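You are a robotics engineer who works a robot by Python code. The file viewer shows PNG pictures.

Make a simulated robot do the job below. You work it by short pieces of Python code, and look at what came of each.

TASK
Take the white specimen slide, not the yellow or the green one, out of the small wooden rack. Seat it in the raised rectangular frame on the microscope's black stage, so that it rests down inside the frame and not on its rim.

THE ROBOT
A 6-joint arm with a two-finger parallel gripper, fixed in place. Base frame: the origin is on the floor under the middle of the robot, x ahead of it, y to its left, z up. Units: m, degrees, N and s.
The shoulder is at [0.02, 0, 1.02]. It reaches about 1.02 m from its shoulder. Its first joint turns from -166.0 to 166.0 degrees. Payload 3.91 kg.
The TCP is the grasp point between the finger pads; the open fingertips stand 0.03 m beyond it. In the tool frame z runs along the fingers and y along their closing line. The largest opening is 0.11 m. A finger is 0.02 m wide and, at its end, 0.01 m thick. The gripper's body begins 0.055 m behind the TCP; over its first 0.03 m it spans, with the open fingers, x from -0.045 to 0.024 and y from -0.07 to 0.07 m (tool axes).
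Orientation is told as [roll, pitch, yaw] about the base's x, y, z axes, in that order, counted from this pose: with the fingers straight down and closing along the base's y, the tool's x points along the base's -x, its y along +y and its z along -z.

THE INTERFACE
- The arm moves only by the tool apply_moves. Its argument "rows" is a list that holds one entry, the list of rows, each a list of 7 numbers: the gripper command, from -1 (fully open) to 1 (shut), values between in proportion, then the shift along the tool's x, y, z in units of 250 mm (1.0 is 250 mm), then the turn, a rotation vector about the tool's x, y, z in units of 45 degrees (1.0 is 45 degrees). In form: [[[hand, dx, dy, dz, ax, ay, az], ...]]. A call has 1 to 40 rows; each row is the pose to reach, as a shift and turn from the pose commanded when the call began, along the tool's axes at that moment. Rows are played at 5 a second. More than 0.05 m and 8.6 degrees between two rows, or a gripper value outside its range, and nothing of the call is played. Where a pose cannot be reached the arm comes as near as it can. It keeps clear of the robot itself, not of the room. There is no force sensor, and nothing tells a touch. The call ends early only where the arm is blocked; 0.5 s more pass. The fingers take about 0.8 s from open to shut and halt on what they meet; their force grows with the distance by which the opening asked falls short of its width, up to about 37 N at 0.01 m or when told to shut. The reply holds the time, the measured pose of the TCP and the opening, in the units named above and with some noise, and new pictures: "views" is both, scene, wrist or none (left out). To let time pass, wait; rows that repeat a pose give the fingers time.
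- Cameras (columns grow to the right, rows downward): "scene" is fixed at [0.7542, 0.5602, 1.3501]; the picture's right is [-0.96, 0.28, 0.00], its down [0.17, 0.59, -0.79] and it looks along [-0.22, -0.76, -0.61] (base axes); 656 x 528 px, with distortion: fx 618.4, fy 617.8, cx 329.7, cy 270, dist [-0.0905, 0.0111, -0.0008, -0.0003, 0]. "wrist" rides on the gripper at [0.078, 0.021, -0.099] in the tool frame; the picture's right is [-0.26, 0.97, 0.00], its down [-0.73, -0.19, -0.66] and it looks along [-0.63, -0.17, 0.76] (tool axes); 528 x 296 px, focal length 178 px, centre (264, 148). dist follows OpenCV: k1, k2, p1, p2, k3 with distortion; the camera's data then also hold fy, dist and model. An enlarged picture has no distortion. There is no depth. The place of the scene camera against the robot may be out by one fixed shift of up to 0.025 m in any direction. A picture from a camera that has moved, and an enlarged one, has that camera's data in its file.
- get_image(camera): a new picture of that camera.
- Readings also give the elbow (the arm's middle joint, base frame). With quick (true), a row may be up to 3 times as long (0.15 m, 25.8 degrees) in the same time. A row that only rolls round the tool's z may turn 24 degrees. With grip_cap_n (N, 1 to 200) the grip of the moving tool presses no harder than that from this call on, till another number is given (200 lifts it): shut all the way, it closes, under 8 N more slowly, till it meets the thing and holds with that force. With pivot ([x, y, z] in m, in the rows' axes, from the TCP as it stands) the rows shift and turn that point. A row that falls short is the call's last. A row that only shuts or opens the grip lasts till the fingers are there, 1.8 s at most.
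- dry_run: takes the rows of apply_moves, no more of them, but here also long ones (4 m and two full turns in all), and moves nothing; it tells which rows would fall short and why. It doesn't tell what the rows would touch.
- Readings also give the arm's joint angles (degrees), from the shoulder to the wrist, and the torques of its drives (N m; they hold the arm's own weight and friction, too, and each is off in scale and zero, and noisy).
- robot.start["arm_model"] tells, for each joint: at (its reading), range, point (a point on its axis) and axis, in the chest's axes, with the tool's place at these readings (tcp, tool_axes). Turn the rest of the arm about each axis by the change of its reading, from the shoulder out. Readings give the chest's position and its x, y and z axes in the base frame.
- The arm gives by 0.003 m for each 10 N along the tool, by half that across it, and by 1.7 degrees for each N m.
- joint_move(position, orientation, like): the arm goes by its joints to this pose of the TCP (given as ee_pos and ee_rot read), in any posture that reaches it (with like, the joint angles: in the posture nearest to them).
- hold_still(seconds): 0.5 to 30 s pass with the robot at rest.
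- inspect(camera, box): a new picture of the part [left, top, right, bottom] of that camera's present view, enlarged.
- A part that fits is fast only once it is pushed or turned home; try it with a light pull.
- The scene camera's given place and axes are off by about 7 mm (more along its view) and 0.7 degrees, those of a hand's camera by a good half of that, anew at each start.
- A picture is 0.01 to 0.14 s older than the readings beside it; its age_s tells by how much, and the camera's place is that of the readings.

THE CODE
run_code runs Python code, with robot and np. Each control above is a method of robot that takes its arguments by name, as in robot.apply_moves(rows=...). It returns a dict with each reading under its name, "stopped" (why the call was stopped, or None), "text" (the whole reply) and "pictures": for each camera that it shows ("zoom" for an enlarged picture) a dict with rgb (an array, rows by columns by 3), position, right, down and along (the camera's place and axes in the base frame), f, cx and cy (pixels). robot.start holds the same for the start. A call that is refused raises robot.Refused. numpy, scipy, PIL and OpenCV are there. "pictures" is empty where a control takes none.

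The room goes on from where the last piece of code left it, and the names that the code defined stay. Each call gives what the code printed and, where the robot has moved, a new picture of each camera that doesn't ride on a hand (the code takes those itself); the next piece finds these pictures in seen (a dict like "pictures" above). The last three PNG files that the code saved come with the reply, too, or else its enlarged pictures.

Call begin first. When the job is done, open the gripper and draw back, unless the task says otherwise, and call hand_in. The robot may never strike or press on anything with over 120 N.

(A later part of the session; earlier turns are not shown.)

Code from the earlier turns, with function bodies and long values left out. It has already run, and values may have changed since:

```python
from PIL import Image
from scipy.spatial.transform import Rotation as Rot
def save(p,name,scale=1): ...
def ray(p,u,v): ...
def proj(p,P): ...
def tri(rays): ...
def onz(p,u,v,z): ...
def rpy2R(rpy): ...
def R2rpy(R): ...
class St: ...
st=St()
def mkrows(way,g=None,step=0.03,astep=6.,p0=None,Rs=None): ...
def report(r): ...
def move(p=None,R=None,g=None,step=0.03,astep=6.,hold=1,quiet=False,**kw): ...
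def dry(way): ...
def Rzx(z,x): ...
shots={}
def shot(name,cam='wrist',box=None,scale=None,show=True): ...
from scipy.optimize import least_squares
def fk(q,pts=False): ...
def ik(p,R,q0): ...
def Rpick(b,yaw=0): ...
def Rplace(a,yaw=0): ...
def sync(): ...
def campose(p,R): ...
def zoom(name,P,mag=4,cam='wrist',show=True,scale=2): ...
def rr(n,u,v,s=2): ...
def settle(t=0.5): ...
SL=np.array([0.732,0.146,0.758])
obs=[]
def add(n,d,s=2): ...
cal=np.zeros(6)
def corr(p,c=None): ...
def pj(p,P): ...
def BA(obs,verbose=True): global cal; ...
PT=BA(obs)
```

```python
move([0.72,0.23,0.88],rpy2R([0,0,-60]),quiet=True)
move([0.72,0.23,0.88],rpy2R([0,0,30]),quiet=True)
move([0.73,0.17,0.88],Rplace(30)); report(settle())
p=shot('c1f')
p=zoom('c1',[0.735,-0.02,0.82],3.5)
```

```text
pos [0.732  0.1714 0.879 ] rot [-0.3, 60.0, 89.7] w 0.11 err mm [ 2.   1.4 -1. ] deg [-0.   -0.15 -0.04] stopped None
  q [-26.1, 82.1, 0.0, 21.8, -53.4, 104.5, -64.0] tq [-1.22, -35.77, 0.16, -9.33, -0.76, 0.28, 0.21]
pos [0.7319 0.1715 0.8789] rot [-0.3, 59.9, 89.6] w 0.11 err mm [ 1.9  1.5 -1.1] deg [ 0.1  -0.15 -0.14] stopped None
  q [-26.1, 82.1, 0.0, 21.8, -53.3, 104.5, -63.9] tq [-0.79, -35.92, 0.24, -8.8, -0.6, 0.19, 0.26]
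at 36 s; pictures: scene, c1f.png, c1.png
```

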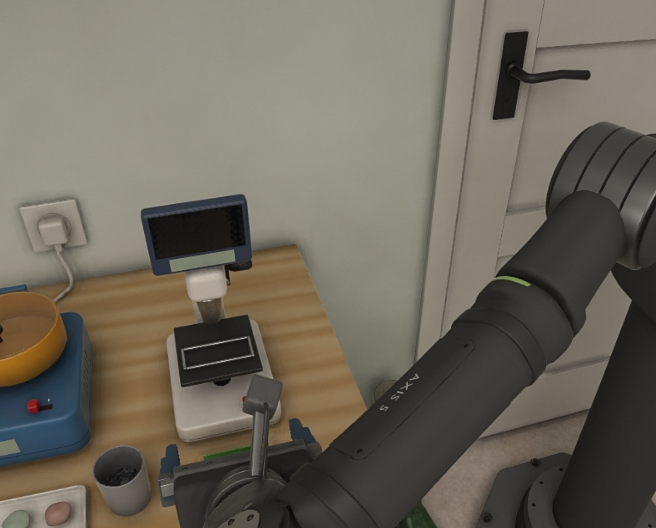

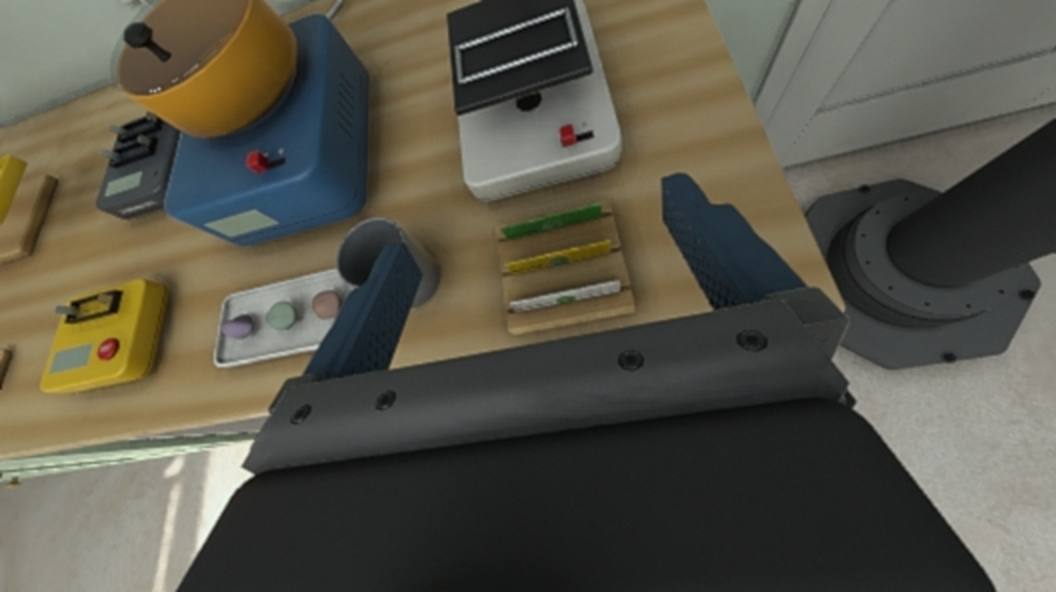

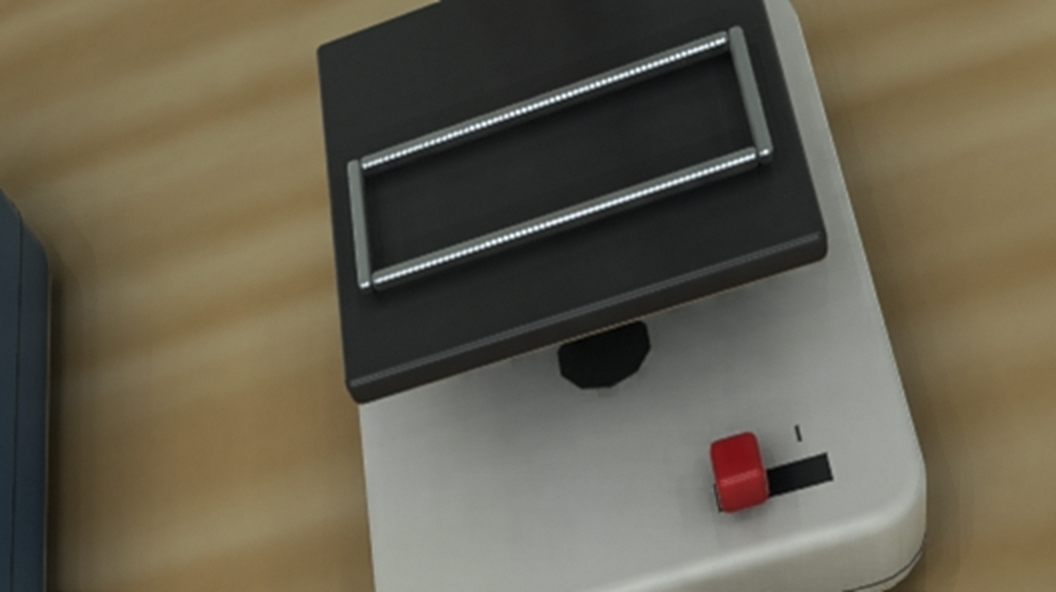

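```python
p=zoom('c1s',[0.731,0.115,0.765],5)
def T(*a):
    P,e=tri([ray(corr(shots[n]),(u+.5)/s-.5,(v+.5)/s-.5) for n,u,v,s in a]); return P,np.round(np.array(e)*1000,1)
print('frame near front',T(('c1',772,155,2),('a1f',305,110,1)))
print('frame near back',T(('c1',742,27,2),('a1f',206,136,1)))
print('frame far front',T(('c1',358,289,2),('a1f',351,200,1)))
print('frame far back',T(('c1',348,161,2),('a1f',272,220,1)))
print('stage near front',T(('c1',824,234,2),('a1f',360,71,1)))
print('stage far front',T(('c1',347,383,2),('a1f',399,186,1)))
print('stage far back',T(('c1',318,48,2),('a1f',178,241,1)))
A=corr(shots['a1m'])
def onx(p,u,v,x):
    o,d=ray(p,u,v); return o+d*(x-o[0])/d[0]
for k,uv in dict(objtip=(299,185),objtipF=(308,185),objtop=(314,217),headFB=(324,222),headFT=(328,256),screen=(302,262)).items(): print(k,onx(A,*uv,0.731),onx(A,*uv,0.712))
```

```text
frame near front (array([ 0.6882, -0.0098,  0.8164]), array([1.5, 1.5]))
frame near back (array([ 0.6876, -0.046 ,  0.8164]), array([1.2, 1.2]))
frame far front (array([ 0.7743, -0.0103,  0.8167]), array([1.1, 1.1]))
frame far back (array([ 0.7735, -0.0467,  0.817 ]), array([1., 1.]))
stage near front (array([0.6819, 0.0111, 0.8127]), array([0.3, 0.3]))
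stage far front (array([0.7792, 0.011 , 0.8142]), array([0.8, 0.8]))
stage far back (array([ 0.7799, -0.0934,  0.8125]), array([1.4, 1.4]))
objtip [ 0.731  -0.0274  0.872 ] [ 0.712  -0.0239  0.8778]
objtipF [ 0.731  -0.0176  0.8743] [ 0.712  -0.0147  0.8799]
objtop [ 0.731  -0.0176  0.9101] [ 0.712  -0.0147  0.9135]
headFB [ 0.731  -0.0081  0.9175] [ 0.712  -0.0058  0.9206]
headFT [ 0.731  -0.0107  0.9532] [ 0.712  -0.0082  0.9541]
screen [ 0.731  -0.0389  0.9543] [ 0.712  -0.0347  0.9551]
at 36 s; pictures: c1s.png
```

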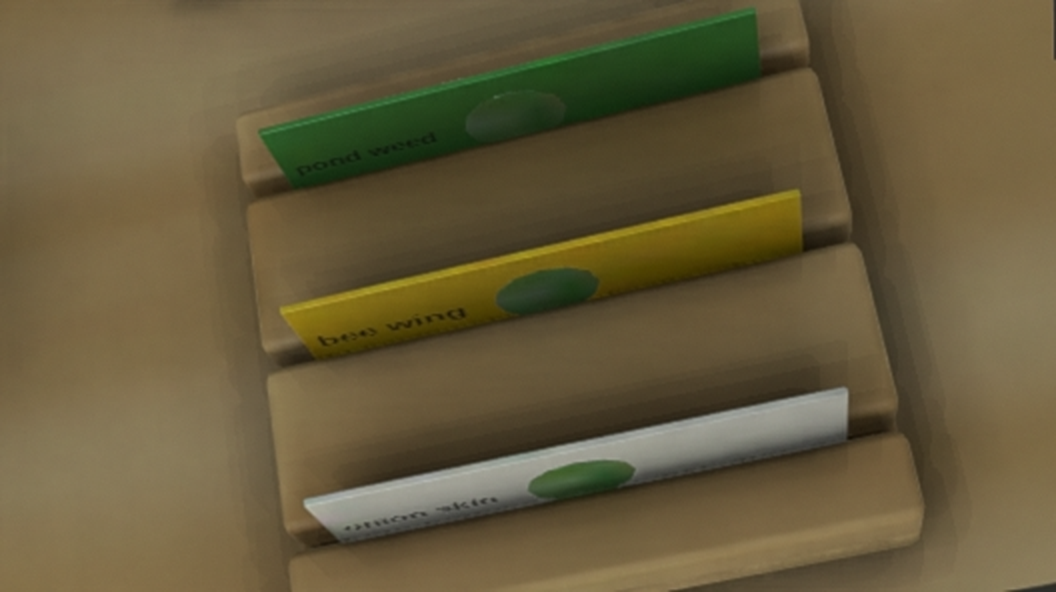

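```python
add('c1s',dict(Wf=(305,500),Wn=(847,389),Yf=(281,309),Yn=(800,191),Gf=(260,131),Gn=(756,10)))
FC=np.array([0.731,-0.028,0.816])
move([0.731,0.075,0.86],Rplace(30)); report(settle())
p=zoom('c2',FC,3.2)
move([0.68,0.075,0.86],Rplace(30,30)); report(settle())
p=zoom('c3',FC,3.2)
move([0.765,0.085,0.86],Rplace(45,-15)); report(settle())
p=zoom('c4',FC,3.0)
```

```text
pos [0.7324 0.0761 0.8594] rot [-0.3, 59.9, 90.0] w 0.11 err mm [ 1.4  1.1 -0.6] deg [ 0.1  -0.15  0.26] stopped None
  q [-19.6, 76.2, 0.0, 37.3, -54.9, 93.6, -60.0] tq [-1.02, -34.14, 0.26, -7.95, -0.65, 0.16, 0.18]
pos [0.7324 0.0764 0.8593] rot [-0.2, 59.9, 90.0] w 0.11 err mm [ 1.4  1.4 -0.7] deg [ 0.1  -0.1   0.17] stopped None
  q [-19.6, 76.2, 0.0, 37.3, -54.9, 93.6, -60.0] tq [-0.97, -34.11, 0.14, -8.33, -0.65, 0.3, 0.21]
pos [0.68   0.0757 0.86  ] rot [0.2, 60.1, 120.4] w 0.11 err mm [0.  0.7 0. ] deg [-0.14  0.04  0.23] stopped None
  q [-21.9, 59.5, 0.0, 74.1, -72.3, 64.2, -52.8] tq [-0.68, -28.79, 0.14, -6.75, -0.44, 0.42, 0.17]
pos [0.6802 0.0754 0.86  ] rot [0.1, 60.1, 120.3] w 0.11 err mm [0.2 0.4 0. ] deg [-0.11 -0.01  0.21] stopped None
  q [-21.8, 59.6, 0.0, 74.0, -72.1, 64.4, -52.9] tq [-0.89, -28.96, 0.14, -6.84, -0.41, 0.44, 0.17]
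pos [0.7645 0.0845 0.8589] rot [-0.2, 44.8, 74.9] w 0.11 err mm [-0.5 -0.5 -1.1] deg [ 0.16 -0.19  0.04] stopped None
  q [-16.0, 87.7, 0.0, 6.9, -39.4, 107.6, -63.7] tq [-1.44, -37.16, 0.24, -9.26, -0.55, 0.02, 0.24]
pos [0.7646 0.0848 0.859 ] rot [-0.2, 45.0, 75.0] w 0.11 err mm [-0.4 -0.2 -1. ] deg [-0.04 -0.14  0.14] stopped None
  q [-16.0, 87.6, 0.0, 7.1, -39.5, 107.5, -63.7] tq [-0.98, -37.28, 0.13, -9.1, -0.51, 0.04, 0.23]
at 42 s; pictures: scene, c2.png, c3.png, c4.png
```

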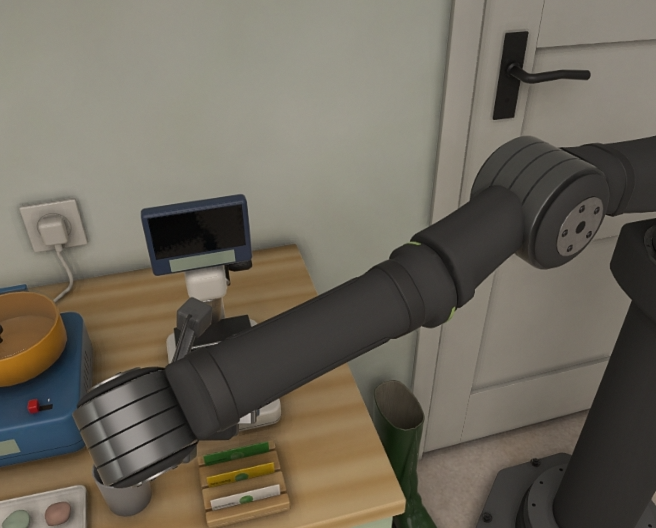

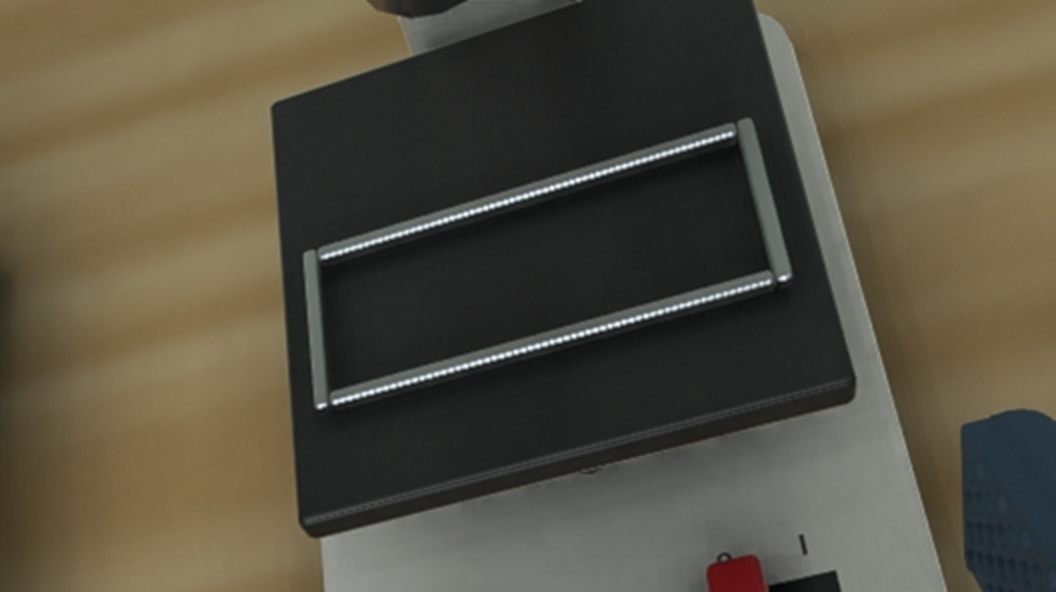

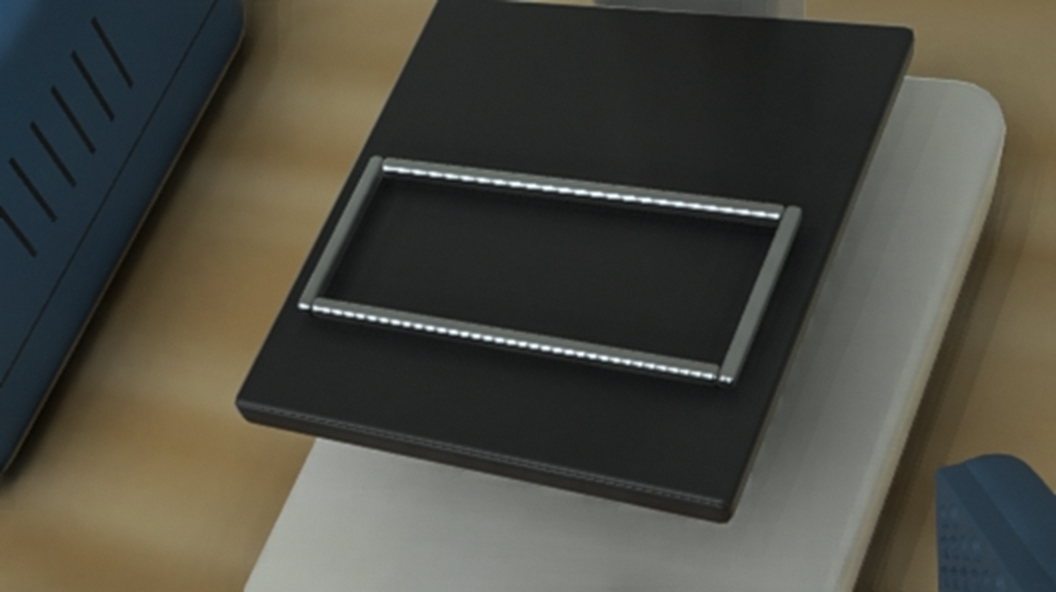

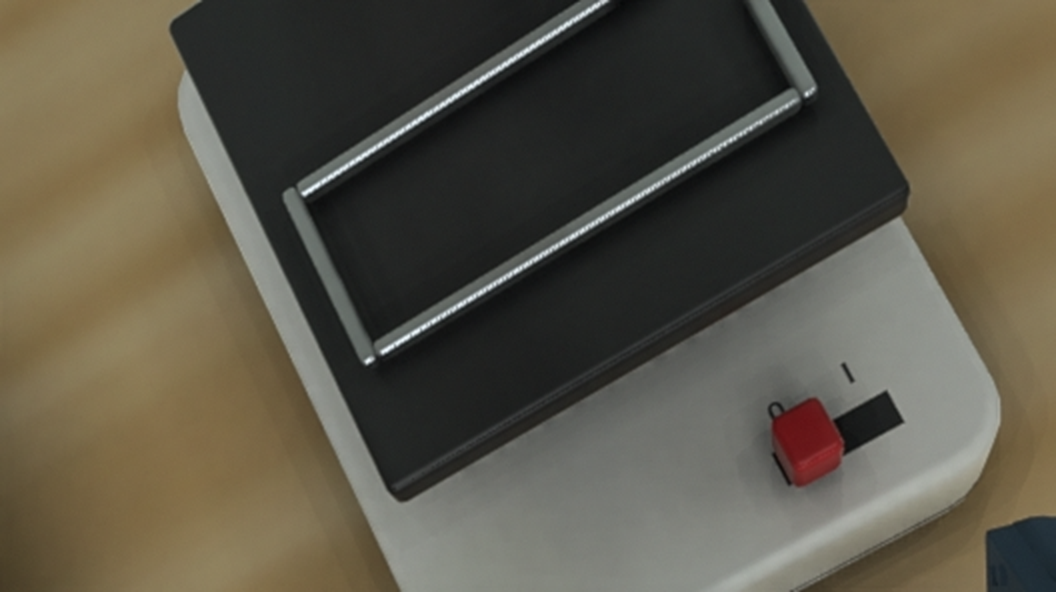

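```python
add('c1',dict(Fnf=(765,153),Fnb=(736,28),Fff=(364,285),Ffb=(353,160),I=(798,433)))
add('c2',dict(Fnf=(785,278),Fnb=(745,119),Fff=(321,405),Ffb=(310,252),I=(802,544)))
add('c3',dict(Fnf=(725,380),Fnb=(795,207),Fff=(303,305),Ffb=(377,157)))
add('c4',dict(Fnf=(810,93),Fff=(369,360),Ffb=(289,189),I=(848,372)))
add('a1f',dict(Fnf=(303.5,111),Fnb=(207,136),Fff=(350,199),Ffb=(272,218.5)),1)
PT=BA(obs)
move([0.72,0.14,0.88],Rplace(45)); settle()
from PIL import ImageDraw
def overlay(n,polys,s=2,out=None):
    p=corr(shots[n]); im=Image.fromarray(p['rgb']).resize((p['rgb'].shape[1]*s,p['rgb'].shape[0]*s),Image.LANCZOS); d=ImageDraw.Draw(im)
    for P,c in polys:
        uv=(pj(p,np.array(P))+.5)*s-.5
        d.line([tuple(x) for x in uv],fill=c,width=1)
    im.save(out or n+'_o.png')
def fingers(n,w=None):
    pe,Re=shots[n]['ee']; w=st.last['width'] if w is None else w
    out=[]
    for sg in (1,-1):
        y=sg*w/2
        out.append(([pe+Re@np.array(v) for v in [(.01,y,-.02),(.01,y,.03),(-.01,y,.03),(-.01,y,-.02)]],'red'))
    return out
pe,Re=np.array(st.last['ee_pos']),rpy2R(st.last['ee_rot'])
zoom('f1',pe+Re@[0,.055,.015],4,show=False); overlay('f1',fingers('f1'))
zoom('f2',pe+Re@[0,-.055,.015],4,show=False); overlay('f2',fingers('f2'))
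```

```text
cal mm [-0.7737 -0.1165 -3.945 ] deg [ 0.1928 -0.4638  0.3861] sd [0.5852 0.4865 0.5188] [0.0882 0.0949 0.1315] rms px 0.4518442880447192 cost 51.60289391466279
Ffb [ 0.7716 -0.0462  0.8173] [0.3936 0.4866 0.429 ]
Fff [ 0.7719 -0.0109  0.817 ] [0.3574 0.3993 0.4464]
Fnb [ 0.6887 -0.0467  0.8168] [0.3545 0.4272 0.3609]
Fnf [ 0.689  -0.0112  0.8166] [0.3076 0.3586 0.3581]
Gf [0.7682 0.0855 0.7695] [0.2624 0.3131 0.3985]
Gn [0.6936 0.0856 0.7694] [0.2382 0.289  0.3611]
I [0.691  0.0114 0.7679] [0.3223 0.689  1.0434]
Wf [0.7682 0.1451 0.7699] [0.2034 0.2065 0.3726]
Wn [0.6934 0.1448 0.7696] [0.2055 0.2237 0.3415]
Yf [0.7682 0.1154 0.7699] [0.2069 0.2407 0.3716]
Yn [0.6934 0.1151 0.7698] [0.2182 0.252  0.3686]
[(('b2', 'Wn'), np.float64(1.4)), (('a1r', 'Wn'), np.float64(1.2)), (('c1', 'Fff'), np.float64(1.1)), (('a1f', 'Fnf'), np.float64(1.1))]
pos [0.721  0.1398 0.8801] rot [-0.5, 45.4, 89.9] w 0.11 err mm [ 1.  -0.2  0.1] deg [-0.4  -0.35  0.25] stopped None
  q [-22.2, 71.3, 0.0, 37.7, -41.3, 91.1, -60.9] tq [-0.11, -33.74, 0.14, -8.81, -0.44, 0.22, 0.16]
at 44 s; pictures: scene, f1_o.png, f2_o.png
```

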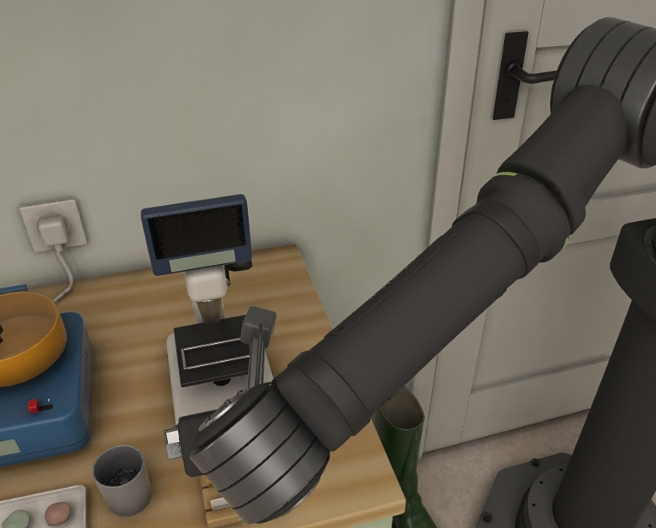

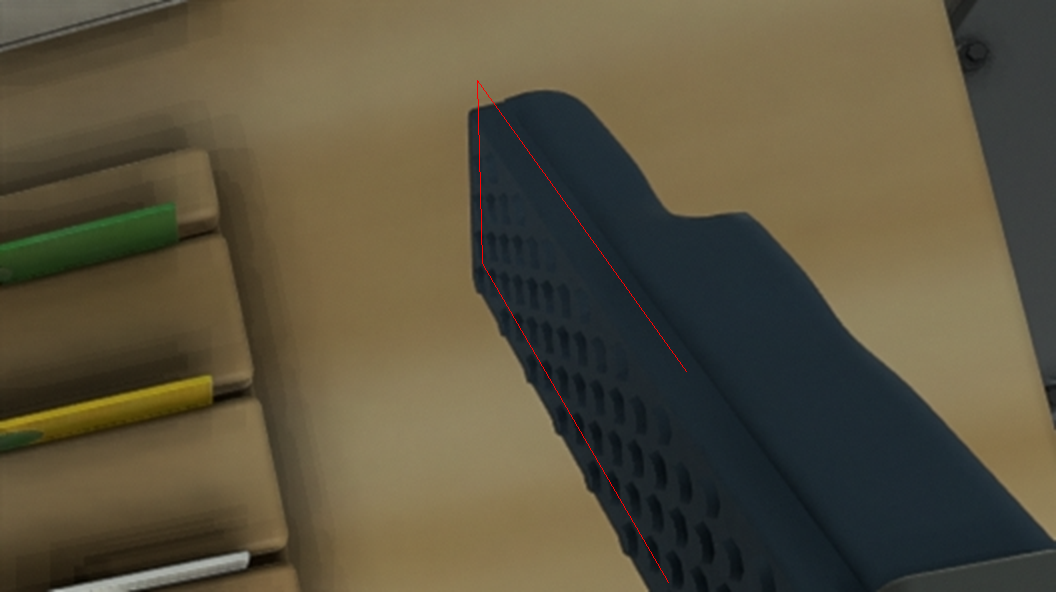

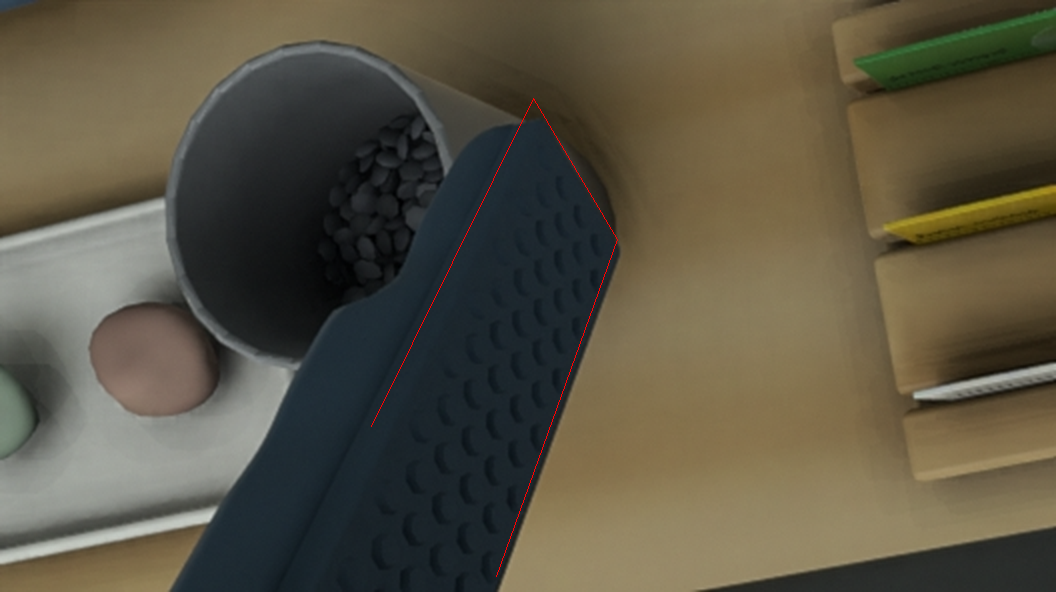

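```python
def toolray(n,u,v,s=2):
    o,d=ray(corr(shots[n]),(u+.5)/s-.5,(v+.5)/s-.5); pe,Re=shots[n]['ee']; return Re.T@(o-pe),Re.T@d
def ontool(n,u,v,ax,val,s=2):
    o,d=toolray(n,u,v,s); return o+d*(val-o[ax])/d[ax]
for n,uv,y in [('f1',(469,112),.055),('f1',(474,285),.055),('f2',(541,119),-.055),('f2',(620,252),-.055)]:
    print(n,ontool(n,*uv,1,y)*1000)
def gcmd(w): return 1-2*w/0.11
move(g=gcmd(0.075),hold=6); report(settle())
pe,Re=np.array(st.last['ee_pos']),rpy2R(st.last['ee_rot'])
zoom('f3',pe+Re@[0,.0375,.015],4,show=False); overlay('f3',fingers('f3'))
zoom('f4',pe+Re@[0,-.0375,.015],4,show=False); overlay('f4',fingers('f4'))
```

```text
f1 [ 5.2044 55.     33.501 ]
f1 [-14.6988  55.      33.4556]
f2 [  7.8754 -55.      29.0462]
f2 [-11.0561 -55.      28.9254]
pos [0.7212 0.1394 0.8798] rot [-0.4, 45.3, 89.8] w 0.0748 err mm [ 1.2 -0.6 -0.2] deg [-0.3  -0.28  0.08] stopped None
  q [-22.2, 71.4, 0.0, 37.5, -41.2, 91.3, -61.0] tq [-0.88, -34.18, 0.32, -8.75, -0.51, 0.14, 0.19]
pos [0.7212 0.1394 0.8798] rot [-0.4, 45.3, 89.8] w 0.0748 err mm [ 1.2 -0.6 -0.2] deg [-0.3  -0.28  0.08] stopped None
  q [-22.2, 71.4, 0.0, 37.5, -41.2, 91.3, -61.0] tq [-0.9, -34.26, 0.19, -8.68, -0.46, 0.17, 0.22]
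at 46 s; pictures: scene, f3_o.png, f4_o.png
```

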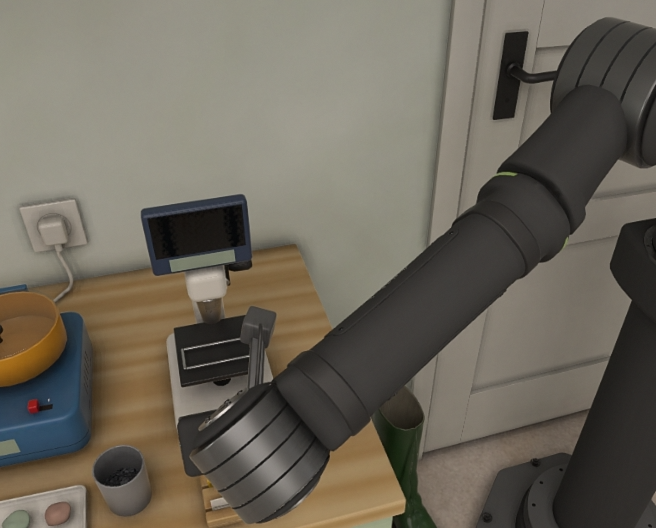

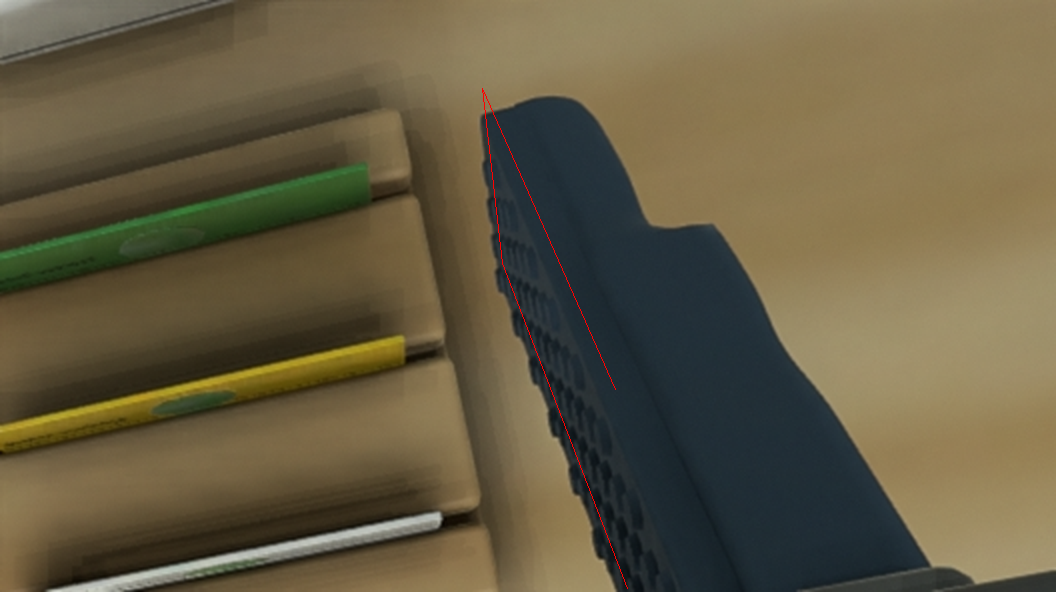

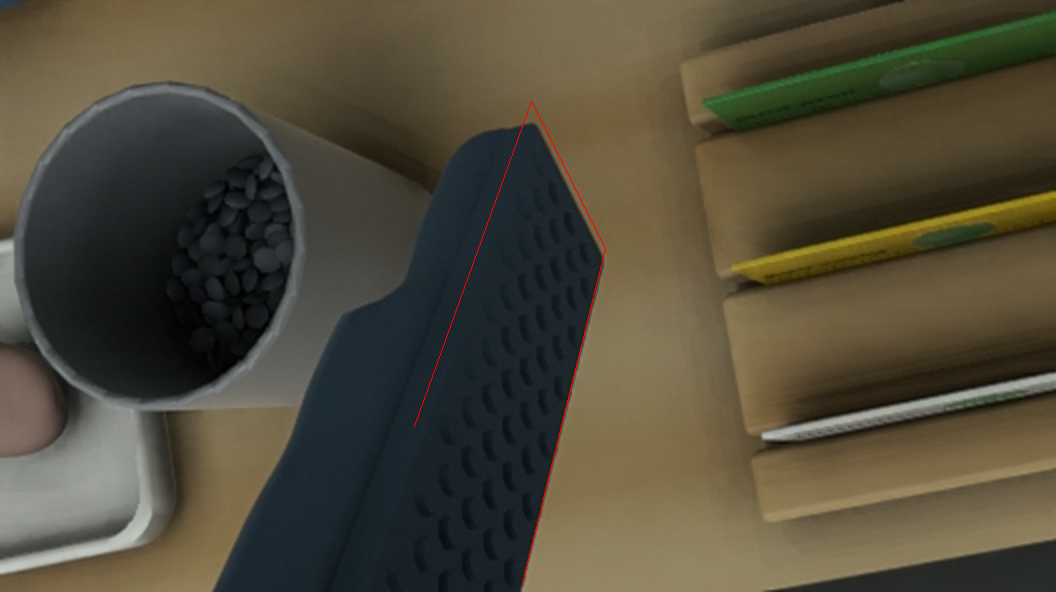

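```python
data=[('f1',(469,112),.055,1),('f1',(474,285),.055,-1),('f2',(541,119),-.055,1),('f2',(620,252),-.055,-1),('f3',(481,117),.0374,1),('f4',(533,123),-.0374,1),('f4',(604,260),-.0374,-1)]
def f(x):
    res=[]
    for n,uv,y,sg in data:
        pe,Re=shots[n]['ee']; P=pe+Re@np.array([x[0]+sg*x[1],y+x[3]+np.sign(y)*x[4],x[2]])
        res+=list((pj(corr(shots[n]),P)[0]+.5)*2-.5-uv)
    return np.r_[res,x[0]/.0005,x[4]/.0003]
s=least_squares(f,[0,.01,.03,0,0],x_scale=1e-3); print('x0,hw,ztip,y0,dy',s.x*1000,s.fun.round(1))
# slide end edges: where they vanish behind the bars
for n,uv,x in [('b3',(338,150),.6934),('b4',(498,45),.6934),('b5',(633,76),.7682),('b2',(304,454),.6934),('b2',(759,347),.7682),('b1',(280,447),.6934)]:
    print(n,onx(corr(shots[n]),(uv[0]+.5)/2-.5,(uv[1]+.5)/2-.5,x))
print('spot',T(('b1',504,419,2),('b3',527,263,2),('b5',525,272,2),('b4',529,264,2)))
print('front bar near-back corner',T(('b3',304,128,2),('b1',231,455,2),('b2',268,463,2)))
print('front bar far-back corner',T(('b3',732,346,2),('b1',787,333,2),('b2',804,334,2),('b4',562,438,2)))
print('mid bar near-back',T(('b3',235,264,2),('b1',295,588,2)))
```

```text
x0,hw,ztip,y0,dy [-2.6259  9.6209 30.5049 -0.8698  0.183 ] [ 0.8 -2.5  0.6 -4.1 -1.2  1.5 -0.6  1.3 -3.2 -0.5  2.2  1.6  1.4  2.6 -5.3  0.6]
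b3 [0.6934 0.1447 0.7482]
b4 [0.6934 0.1444 0.75  ]
b5 [0.7682 0.1461 0.7513]
b2 [0.6934 0.1442 0.753 ]
b2 [0.7682 0.1471 0.7547]
b1 [0.6934 0.145  0.7507]
spot (array([0.7309, 0.1458, 0.7573]), array([0.7, 0.5, 0.8, 0.7]))
front bar near-back corner (array([0.6868, 0.1476, 0.7542]), array([1.1, 0.5, 1.6]))
front bar far-back corner (array([0.7756, 0.147 , 0.7538]), array([1.5, 0.5, 0.7, 0.9]))
mid bar near-back (array([0.6863, 0.1177, 0.7533]), array([0.2, 0.2]))
at 46 s; pictures: none, as the robot has not moved
```

```python
def meas(): return np.array(st.last['ee_pos'],float),rpy2R(st.last['ee_rot'])
def goto(p,R,step=0.01,astep=4,tol=0.0005,n=3):
    p=np.asarray(p,float)
    r=move(p+st.off,R,step=step,astep=astep,hold=2,quiet=True)
    if r['stopped']: return r
    for i in range(n):
        pm,Rm=meas(); e=p-pm; er=Rot.from_matrix(R@Rm.T).as_rotvec()
        if np.abs(e).max()<tol and np.degrees(np.abs(er).max())<0.25: break
        if np.abs(e).max()>0.005: print('large error',e); break
        r=move(st.p+0.8*e,Rot.from_rotvec(0.8*er).as_matrix()@st.R,hold=2,quiet=True)
    pm,Rm=meas()
    print('at',pm,'err mm',(pm-p)*1000,'deg',Rot.from_matrix(Rm@R.T).as_rotvec(degrees=True).round(2),'w',st.last['width'],'cmd-p',(st.p-p)*1000,'\n  q',st.last['joint angles'],'tq',st.last['joint torques'])
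    return r
st.off=np.zeros(3)
Bt=np.array([-0.0115,-0.0008,0.030])
RP=Rpick(15)
PG=np.array([0.7308,0.141,0.763])-RP@Bt
print(PG)
move([0.72,0.20,0.88],rpy2R([0,0,60]),g=gcmd(0.088),quiet=True)
move([0.72,0.20,0.88],rpy2R([0,0,-30]),quiet=True)
move(PG+[0,0.01,0.06],RP)
goto(PG+[0,0,0.02],RP)
def fingers(n,w=None):
    pe,Re=shots[n]['ee']; w=st.last['width'] if w is None else w
    out=[]
    for sg in (1,-1):
        y=sg*w/2-0.0009
        out.append(([pe+Re@np.array(v) for v in [(.007,y,0),(.007,y,.0305),(-.0122,y,.0305),(-.0122,y,0)]],'red'))
    return out
slide0=[([(.6934,.145,.755),(.6934,.145,.7697),(.7682,.145,.7697),(.7682,.145,.755)],'cyan')]
zoom('g1',[0.731,0.145,0.768],2.8,show=False); overlay('g1',fingers('g1')+slide0)
```

```text
[0.7316 0.1599 0.789 ]
pos [0.7327 0.1702 0.8494] rot [0.4, -14.9, -90.1] w 0.0881 err mm [1.1    0.3273 0.3986] deg [ 0.1  -0.39  0.  ] stopped None
  q [-17.5, 67.8, 0.0, 41.3, -14.8, 75.6, 111.8] tq [-1.16, -33.98, 0.25, -8.57, -0.07, -0.21, 0.18]
at [0.7334 0.1596 0.8095] err mm [ 1.8    -0.2727  0.4986] deg [-0.3   0.19  0.15] w 0.0881 cmd-p [-0.24   -1.2655  1.2833] 
  q [-16.7, 70.7, 0.0, 41.6, -15.2, 73.0, 111.7] tq [-0.7, -34.26, 0.26, -8.43, 0.0, -0.21, 0.19]
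at 58 s; pictures: scene, g1_o.png
```

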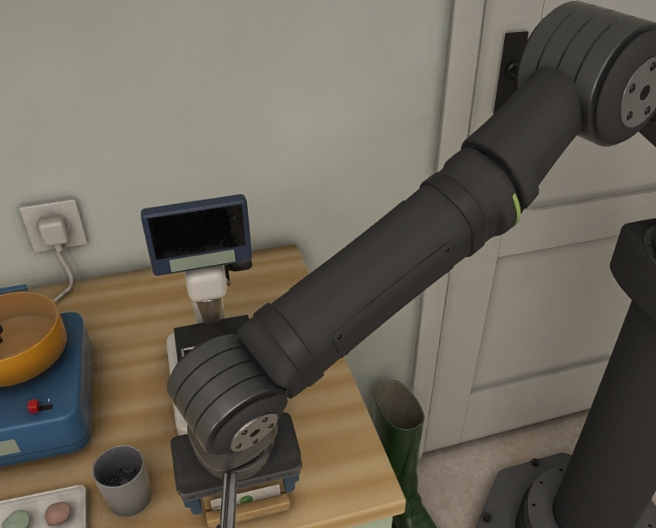

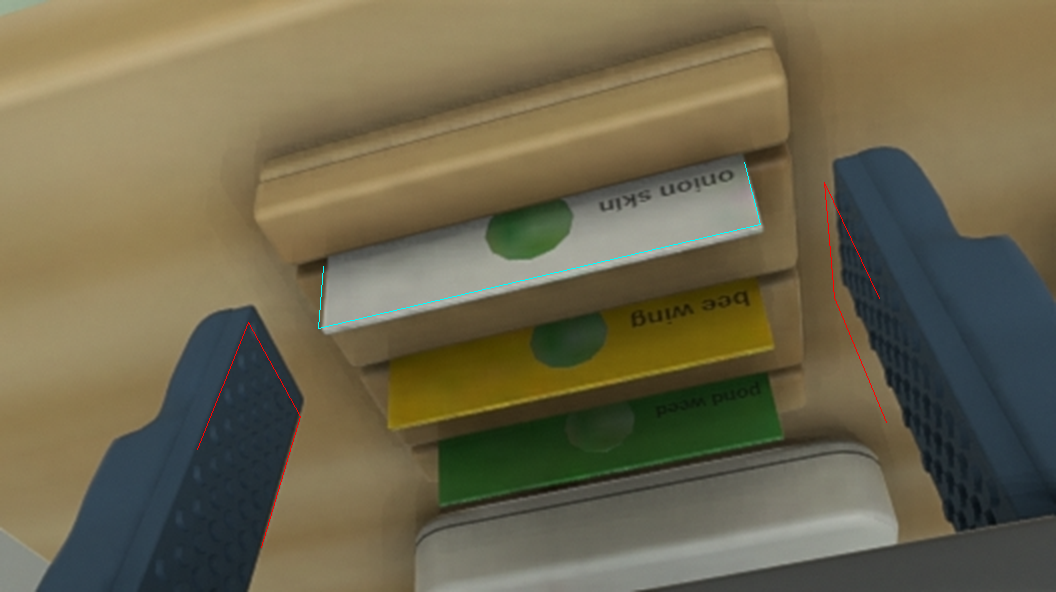

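```python
for n,p in shots.items():
    if p['cam']!='wrist' or 'full' not in p: continue
    pe,Re=p['ee']; F=p['full']
    print(n,(Re.T@(p['position']-pe)*1000).round(1),(Re.T@p['along']).round(4),(Re.T@p['right']).round(4),'|',(Re.T@(F['position']-pe)*1000).round(1),(Re.T@F['along']).round(4),p['f'],p['cx'],p['cy'])
p=shot('g1f')
```

```text
a3z [ 78.9  21.9 -97.1] [-0.6322 -0.1723  0.7555] [-0.2603  0.9655  0.0025] | [ 78.9  21.9 -97.1] [-0.6322 -0.1723  0.7555] 711.6 224.0 272.0
b1 [ 78.3  21.9 -98. ] [-0.6333 -0.1711  0.7548] [-0.2598  0.9657  0.001 ] | [ 78.3  21.9 -98. ] [-0.6333 -0.1711  0.7548] 711.6 236.0 296.0
b2 [ 79.  22. -97.] [-0.6333 -0.1687  0.7552] [-0.2578  0.9662 -0.0003] | [ 79.  22. -97.] [-0.6333 -0.1687  0.7552] 622.0 255.3 301.9
b3 [ 77.2  22.3 -97.4] [-0.6352 -0.1693  0.7535] [-0.2582  0.966  -0.0006] | [ 77.2  22.3 -97.4] [-0.6352 -0.1693  0.7535] 622.0 223.8 249.4
b4 [ 77.8  18.8 -98.6] [-0.6331 -0.1697  0.7552] [-0.2588  0.9659  0.    ] | [ 77.8  18.8 -98.6] [-0.6331 -0.1697  0.7552] 622.0 293.7 238.9
b5 [ 78.9  19.7 -97.8] [-0.6321 -0.168   0.7564] [-0.2577  0.9663 -0.0007] | [ 78.9  19.7 -97.8] [-0.6321 -0.168   0.7564] 619.5 199.6 243.8
c1 [ 76.2  20.3 -99. ] [-0.6335 -0.1686  0.7551] [-0.2571  0.9663  0.    ] | [ 76.2  20.3 -99. ] [-0.6335 -0.1686  0.7551] 619.5 300.6 515.4
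c1s [ 76.2  20.3 -99. ] [-0.6335 -0.1686  0.7551] [-0.2571  0.9663  0.    ] | [ 76.2  20.3 -99. ] [-0.6335 -0.1686  0.7551] 877.6 197.4 231.9
c2 [ 76.  20. -99.] [-0.6327 -0.1691  0.7557] [-0.2582  0.966  -0.    ] | [ 76.  20. -99.] [-0.6327 -0.1691  0.7557] 566.2 268.8 401.0
c3 [ 76.6  19.6 -97.3] [-0.6335 -0.1671  0.7554] [-0.2574  0.9663 -0.0021] | [ 76.6  19.6 -97.3] [-0.6335 -0.1671  0.7554] 566.2 256.0 423.3
c4 [ 76.7  20.2 -98.7] [-0.6346 -0.1694  0.754 ] [-0.2589  0.9659 -0.0009] | [ 76.7  20.2 -98.7] [-0.6346 -0.1694  0.754 ] 531.9 293.9 442.5
f1 [ 76.1  19.9 -98.4] [-0.6348 -0.1689  0.754 ] [-0.2592  0.9657 -0.002 ] | [ 76.1  19.9 -98.4] [-0.6348 -0.1689  0.754 ] 711.6 -32.0 292.0
f2 [ 76.1  19.9 -98.4] [-0.6348 -0.1689  0.754 ] [-0.2592  0.9657 -0.002 ] | [ 76.1  19.9 -98.4] [-0.6348 -0.1689  0.754 ] 711.6 520.0 168.0
f3 [ 76.2  19.9 -98.3] [-0.6347 -0.1688  0.7541] [-0.2594  0.9657 -0.0022] | [ 76.2  19.9 -98.3] [-0.6347 -0.1688  0.7541] 711.6 64.0 272.0
f4 [ 76.2  19.9 -98.3] [-0.6347 -0.1688  0.7541] [-0.2594  0.9657 -0.0022] | [ 76.2  19.9 -98.3] [-0.6347 -0.1688  0.7541] 711.6 444.0 188.0
g1 [ 78.   21.5 -97.2] [-0.6334 -0.1695  0.755 ] [-0.2575  0.9663  0.0008] | [ 78.   21.5 -97.2] [-0.6334 -0.1695  0.755 ] 499.6 269.6 236.5
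at 58 s; pictures: g1f.png
```

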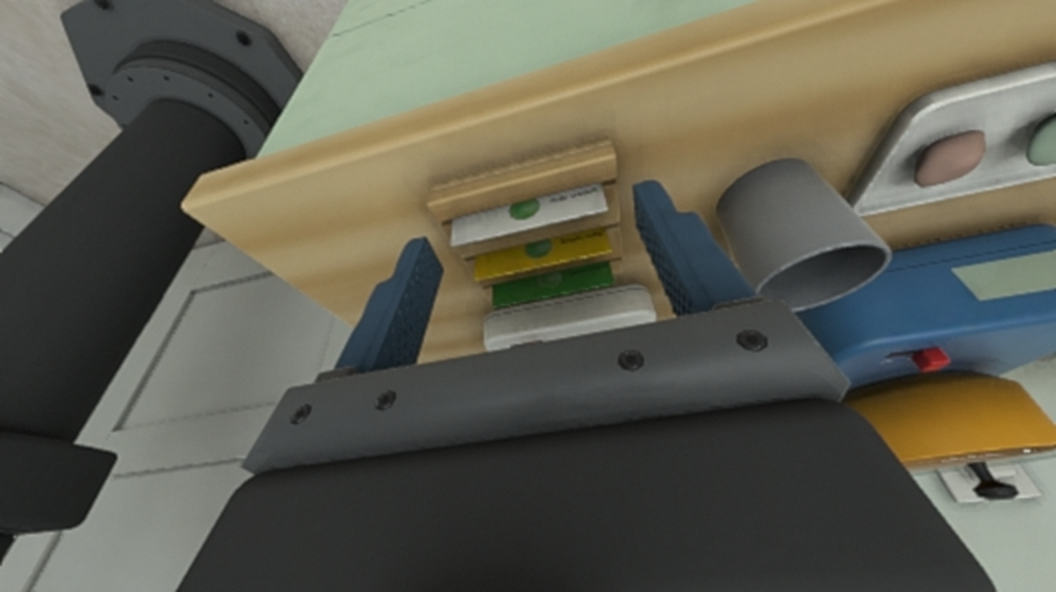

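```python
ns=[n for n,p in shots.items() if p['cam']=='wrist' and n not in('a3','a3z','a2')]
A_=np.vstack([np.c_[shots[n]['ee'][1],np.eye(3)] for n in ns]); b_=np.concatenate([shots[n]['position']-shots[n]['ee'][0] for n in ns])
x,*_=np.linalg.lstsq(A_,b_,rcond=None); print('c',x[:3]*1000,'bias',x[3:]*1000,'res',np.abs(A_@x-b_).max()*1000, np.std(A_@x-b_)*1000)
camc=x[:3]; bias=x[3:]
def camR(p):
    M=np.stack([p['right'],p['down'],p['along']],1); U,_,V=np.linalg.svd(M); return U@V
Rct=Rot.from_matrix([shots[n]['ee'][1].T@camR(shots[n]) for n in ns]).mean().as_matrix()
def toolpose(p):
    R=camR(p)@Rct.T; return np.asarray(p['position'])-R@camc,R
for n in ns:
    p=shots[n]; a,b=toolpose(p); print(n,((a-p['ee'][0])*1000).round(1),((a-p['cmd'][0])*1000).round(1),Rot.from_matrix(b@p['ee'][1].T).as_rotvec(degrees=True).round(2))
for n,p in shots.items():
    if p['cam']=='wrist': p['ee_read']=p['ee']; p['ee']=toolpose(p)
add('g1',dict(Wn=(323,332),Wf=(762,229),Yn=(389,428),Yf=(773,348),Gn=(440,506),Gf=(780,438)))
PT=BA(obs)
data+= [('g1',(834,163),.04405,1),('g1',(250,306),-.04405,1),('g1',(304,401),-.04405,-1)]
s=least_squares(f,[0,.01,.03,0,0],x_scale=1e-3); print('x0,hw,ztip,y0,dy',s.x*1000,s.fun.round(1))
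```

```text
c [ 78.2029  20.8827 -99.6821] bias [ 0.8923  0.1832 -2.4456] res 2.179802355685304 0.6261554973671652
a1 [ 0.9  1.  -3.7] [ -1.9 -10.5   8. ] [0.02 0.05 0.02]
a1m [ 0.9  1.  -3.7] [ -1.9 -10.5   8. ] [0.02 0.05 0.02]
a1r [ 0.9  1.  -3.7] [ -1.9 -10.5   8. ] [0.02 0.05 0.02]
a1f [ 0.9  1.  -3.7] [ -1.9 -10.5   8. ] [0.02 0.05 0.02]
b1 [ 0.7  0.2 -1.6] [ 4.1  1.2 -2.1] [ 0.    0.1  -0.09]
b2 [ 1.2 -0.7 -2.7] [ 1.5  0.1 -2.6] [0.03 0.02 0.02]
b2f [ 1.2 -0.7 -2.7] [ 1.5  0.1 -2.6] [0.03 0.02 0.02]
b3 [ 1.8  0.1 -2.1] [ 1.4  0.3 -3. ] [-0.11 -0.06 -0.  ]
b4 [ 0.8 -2.1 -1.1] [ 2.4  0.1 -2.6] [-0.04  0.02 -0.03]
b5 [-0.   1.4 -2.1] [ 1.7  2.6 -3. ] [ 0.05 -0.12  0.03]
c1f [ 0.5  0.4 -2.1] [ 2.4  1.9 -3.2] [-0.02  0.04  0.06]
c1 [ 0.5  0.4 -2.1] [ 2.4  1.9 -3.2] [-0.02  0.04  0.06]
c1s [ 0.5  0.4 -2.1] [ 2.4  1.9 -3.2] [-0.02  0.04  0.06]
c2 [ 1.   0.4 -2.1] [ 2.4  1.8 -2.8] [-0.07 -0.01  0.01]
c3 [ 1.6 -0.6 -2.6] [ 1.8 -0.2 -2.6] [-0.06  0.07 -0.06]
c4 [ 0.9  0.3 -1.7] [ 0.5  0.1 -2.7] [ 0.07 -0.05 -0.02]
f1 [ 1.   0.8 -2.4] [ 2.2  0.2 -2.6] [ 0.1  -0.01 -0.08]
f2 [ 1.   0.8 -2.4] [ 2.2  0.2 -2.6] [ 0.1  -0.01 -0.08]
f3 [ 1.   0.7 -2.4] [ 2.2  0.1 -2.6] [ 0.1 -0.  -0.1]
f4 [ 1.   0.7 -2.4] [ 2.2  0.1 -2.6] [ 0.1 -0.  -0.1]
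g1 [ 0.5 -0.9 -2.4] [ 2.6  0.1 -3.1] [0.02 0.09 0.02]
g1f [ 0.5 -0.9 -2.4] [ 2.6  0.1 -3.1] [0.02 0.09 0.02]
cal mm [-0.2703 -0.1523 -4.1902] deg [ 0.1989 -0.524   0.3673] sd [0.5416 0.456  0.5044] [0.0856 0.0883 0.1256] rms px 0.46932882420007593 cost 59.870753500237406
Ffb [ 0.7717 -0.0463  0.8174] [0.3851 0.4818 0.4258]
Fff [ 0.772  -0.0109  0.8171] [0.3501 0.3966 0.4415]
Fnb [ 0.6887 -0.0469  0.8169] [0.3428 0.4215 0.3593]
Fnf [ 0.689  -0.0113  0.8167] [0.2962 0.3539 0.3551]
Gf [0.7681 0.0854 0.7697] [0.239  0.3069 0.3785]
Gn [0.6935 0.0854 0.7696] [0.2234 0.277  0.3431]
I [0.691  0.0113 0.768 ] [0.3187 0.6881 1.0439]
Wf [0.7682 0.145  0.7699] [0.1993 0.2053 0.3665]
Wn [0.6933 0.1447 0.7696] [0.1989 0.218  0.3329]
Yf [0.7682 0.1153 0.77  ] [0.1986 0.2373 0.3625]
Yn [0.6934 0.1149 0.7697] [0.2061 0.2426 0.3478]
[(('b2', 'Wn'), np.float64(1.2)), (('a1r', 'Wn'), np.float64(1.2)), (('c1', 'Fff'), np.float64(1.1)), (('b3', 'Wf'), np.float64(1.1))]
x0,hw,ztip,y0,dy [-0.6656  9.6944 30.1061 -0.1065  0.6005] [ 0.6 -0.6  0.2 -2.4 -0.8  1.2 -0.4  1.1 -1.9 -0.3  1.4  0.8  0.4  1.8 -0.4 -1.8  1.8 -0.2 -0.6  0.3 -1.3  2. ]
at 58 s; pictures: none, as the robot has not moved
```

```python
def meas(): return toolpose(robot.get_image(camera='wrist')['pictures']['wrist'])
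def shot(name,cam='wrist',box=None,scale=None,show=True):
    r=robot.get_image(camera=cam) if box is None else robot.inspect(camera=cam,box=[int(b) for b in box])
    p=dict(r['pictures'][cam if box is None else 'zoom'])
    p['cam']=cam; p['cmd']=(st.p.copy(),st.R.copy()); p['w']=st.last['width']
    if cam=='wrist': p['ee']=toolpose(p)
    shots[name]=p
    if show: save(p,name+'.png',scale or (2 if box is None else 1))
    return p
def fingers(n,w=None):
    pe,Re=shots[n]['ee']; w=shots[n].get('w') if w is None else w
    out=[]
    for sg in (1,-1):
        y=sg*(w/2+.0006)-0.0001
        out.append(([pe+Re@np.array(v) for v in [(.009,y,0),(.009,y,.0301),(-.0104,y,.0301),(-.0104,y,0)]],'red'))
    return out
def goto(p,R,step=0.005,astep=3,tol=0.0005,n=4,gain=0.6):
    p=np.asarray(p,float)
    r=move(p+st.off,st.dR@R,step=step,astep=astep,hold=2,quiet=True)
    if r['stopped']: return r
    for i in range(n+1):
        pm,Rm=meas(); e=p-pm; er=Rot.from_matrix(R@Rm.T).as_rotvec()
        print('   e',(-e*1000).round(1),np.degrees(-er).round(2))
        if i==n or (np.abs(e).max()<tol and np.degrees(np.abs(er).max())<0.3): break
        if np.abs(e).max()>0.005: print('large error',e); break
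        r=move(st.p+gain*e,Rot.from_rotvec(gain*er).as_matrix()@st.R,hold=2,quiet=True)
    st.off=st.p-p; st.dR=st.R@R.T
    print('at',pm,'w',st.last['width'],'cmd-p',st.off*1000,'\n  q',st.last['joint angles'],'tq',st.last['joint torques'])
    return r
st.off=np.array([-0.002,-0.0005,0.003]); st.dR=np.eye(3)
Bt=np.array([-0.0103,0,0.030]); At=np.array([0.0093,0,0.030])
PG=np.array([0.7308,0.1412,0.763])-RP@Bt
print(PG,PG+RP@At)
goto(PG+[0,0,0.008],RP)
goto(PG,RP,step=0.002)
zoom('g2',[0.731,0.145,0.765],2.8,show=False); overlay('g2',fingers('g2')+slide0)
```

```text
[0.7308 0.1589 0.7893] [0.7308 0.1601 0.7579]
   e [-0.3  0.3  1.7] [ 0.04 -0.33  0.07]
   e [ 0.5 -1.   0.5] [0.18 0.21 0.07]
   e [-0.2  1.9 -0.1] [0.19 0.19 0.1 ]
   e [ 0.3  1.2 -1.7] [-0.47 -0.1   0.13]
   e [ 0.  -0.9  0.5] [ 0.13 -0.27  0.14]
at [0.7308 0.158  0.7978] w 0.0881 cmd-p [-2.1586 -1.8697  2.7753] 
  q [-16.6, 70.5, 0.0, 43.5, -15.3, 70.6, 112.2] tq [-0.85, -33.67, -0.04, -8.55, -0.02, -0.15, 0.2]
   e [ 0.6 -1.5 -0.2] [ 0.02 -0.29  0.14]
   e [-0.6  0.2  0.1] [ 0.09  0.24 -0.35]
   e [ 1.5 -1.   0.1] [ 0.05 -0.29  0.28]
   e [-0.5  1.5  0.1] [ 0.16  0.21 -0.33]
   e [-0.2 -1.5 -0.4] [-0.17  0.09 -0.11]
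at [0.7306 0.1574 0.7889] w 0.0881 cmd-p [-2.6902 -1.4077  2.7415] 
  q [-16.6, 71.5, 0.0, 42.8, -15.4, 70.8, 112.5] tq [-1.04, -33.64, 0.22, -8.55, 0.1, -0.08, 0.16]
at 66 s; pictures: scene, g2_o.png
```

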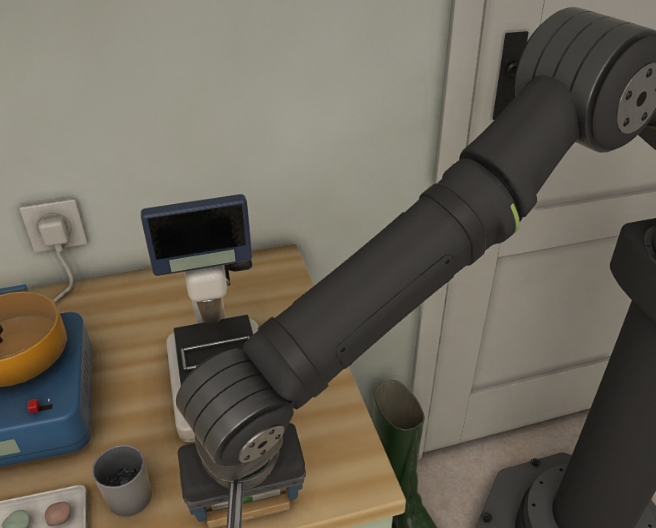

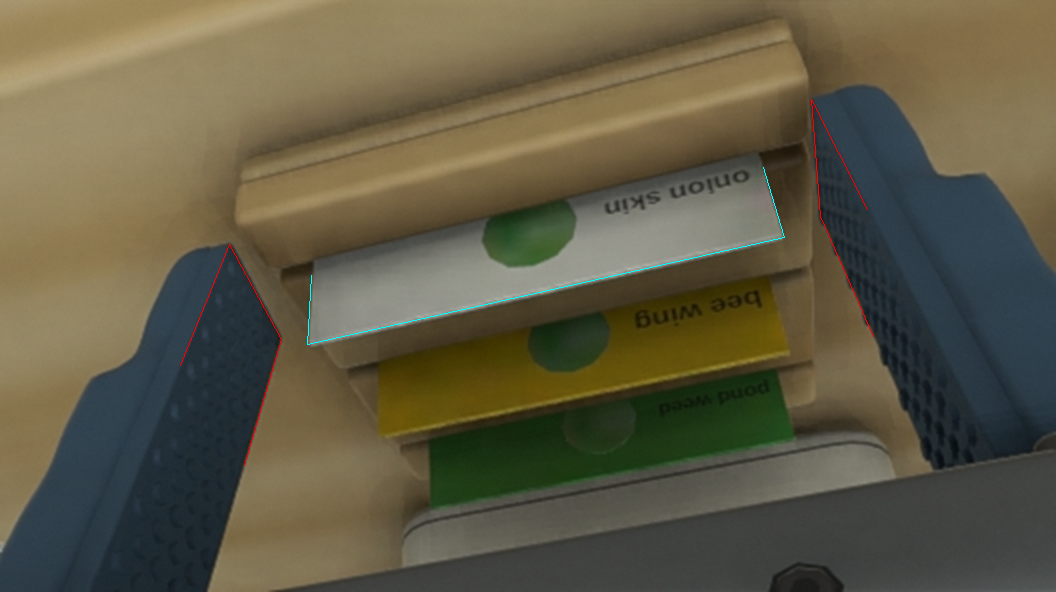

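```python
def err(p,R):
    pm,Rm=meas(); e=pm-p; er=Rot.from_matrix(Rm@R.T).as_rotvec(degrees=True)
    print('  e',(e*1000).round(1),er.round(2),'clock',st.last['clock']); return e,er
for i in range(3):
    settle(); err(PG,RP)
for i in range(3):
    move(hold=1,quiet=True); err(PG,RP)
```

```text
e [-0.2 -1.4 -0.5] [-0.17  0.1  -0.1 ] clock 66.3
  e [-0.2 -1.4 -0.5] [-0.17  0.1  -0.1 ] clock 66.8
  e [-0.2 -1.4 -0.5] [-0.17  0.1  -0.1 ] clock 67.3
  e [-0.2 -1.4 -0.5] [-0.17  0.1  -0.1 ] clock 67.8
  e [-0.2 -1.4 -0.5] [-0.17  0.1  -0.1 ] clock 68.3
  e [-0.2 -1.4 -0.5] [-0.17  0.1  -0.1 ] clock 68.8
at 69 s; pictures: scene
```

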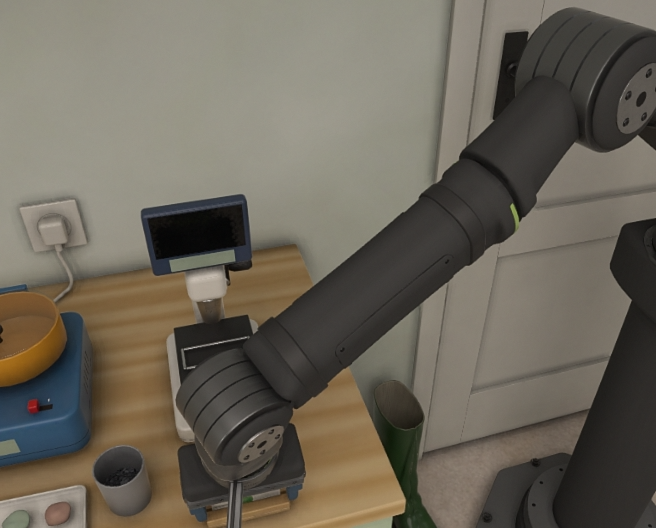

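```python
for i in range(4):
    move(st.p+[0,0.00025,0.0001],hold=2,quiet=True); e,er=err(PG,RP)
    if e[1]>-0.0005: break
print(st.last['joint angles'])
```

```text
e [-0.2 -1.4 -0.5] [-0.17  0.1  -0.1 ] clock 69.5
  e [0.8 0.5 0. ] [-0.15  0.05 -0.12] clock 70.2
[-16.7, 71.6, 0.0, 42.6, -15.4, 70.9, 112.5]
at 70 s; pictures: scene
```

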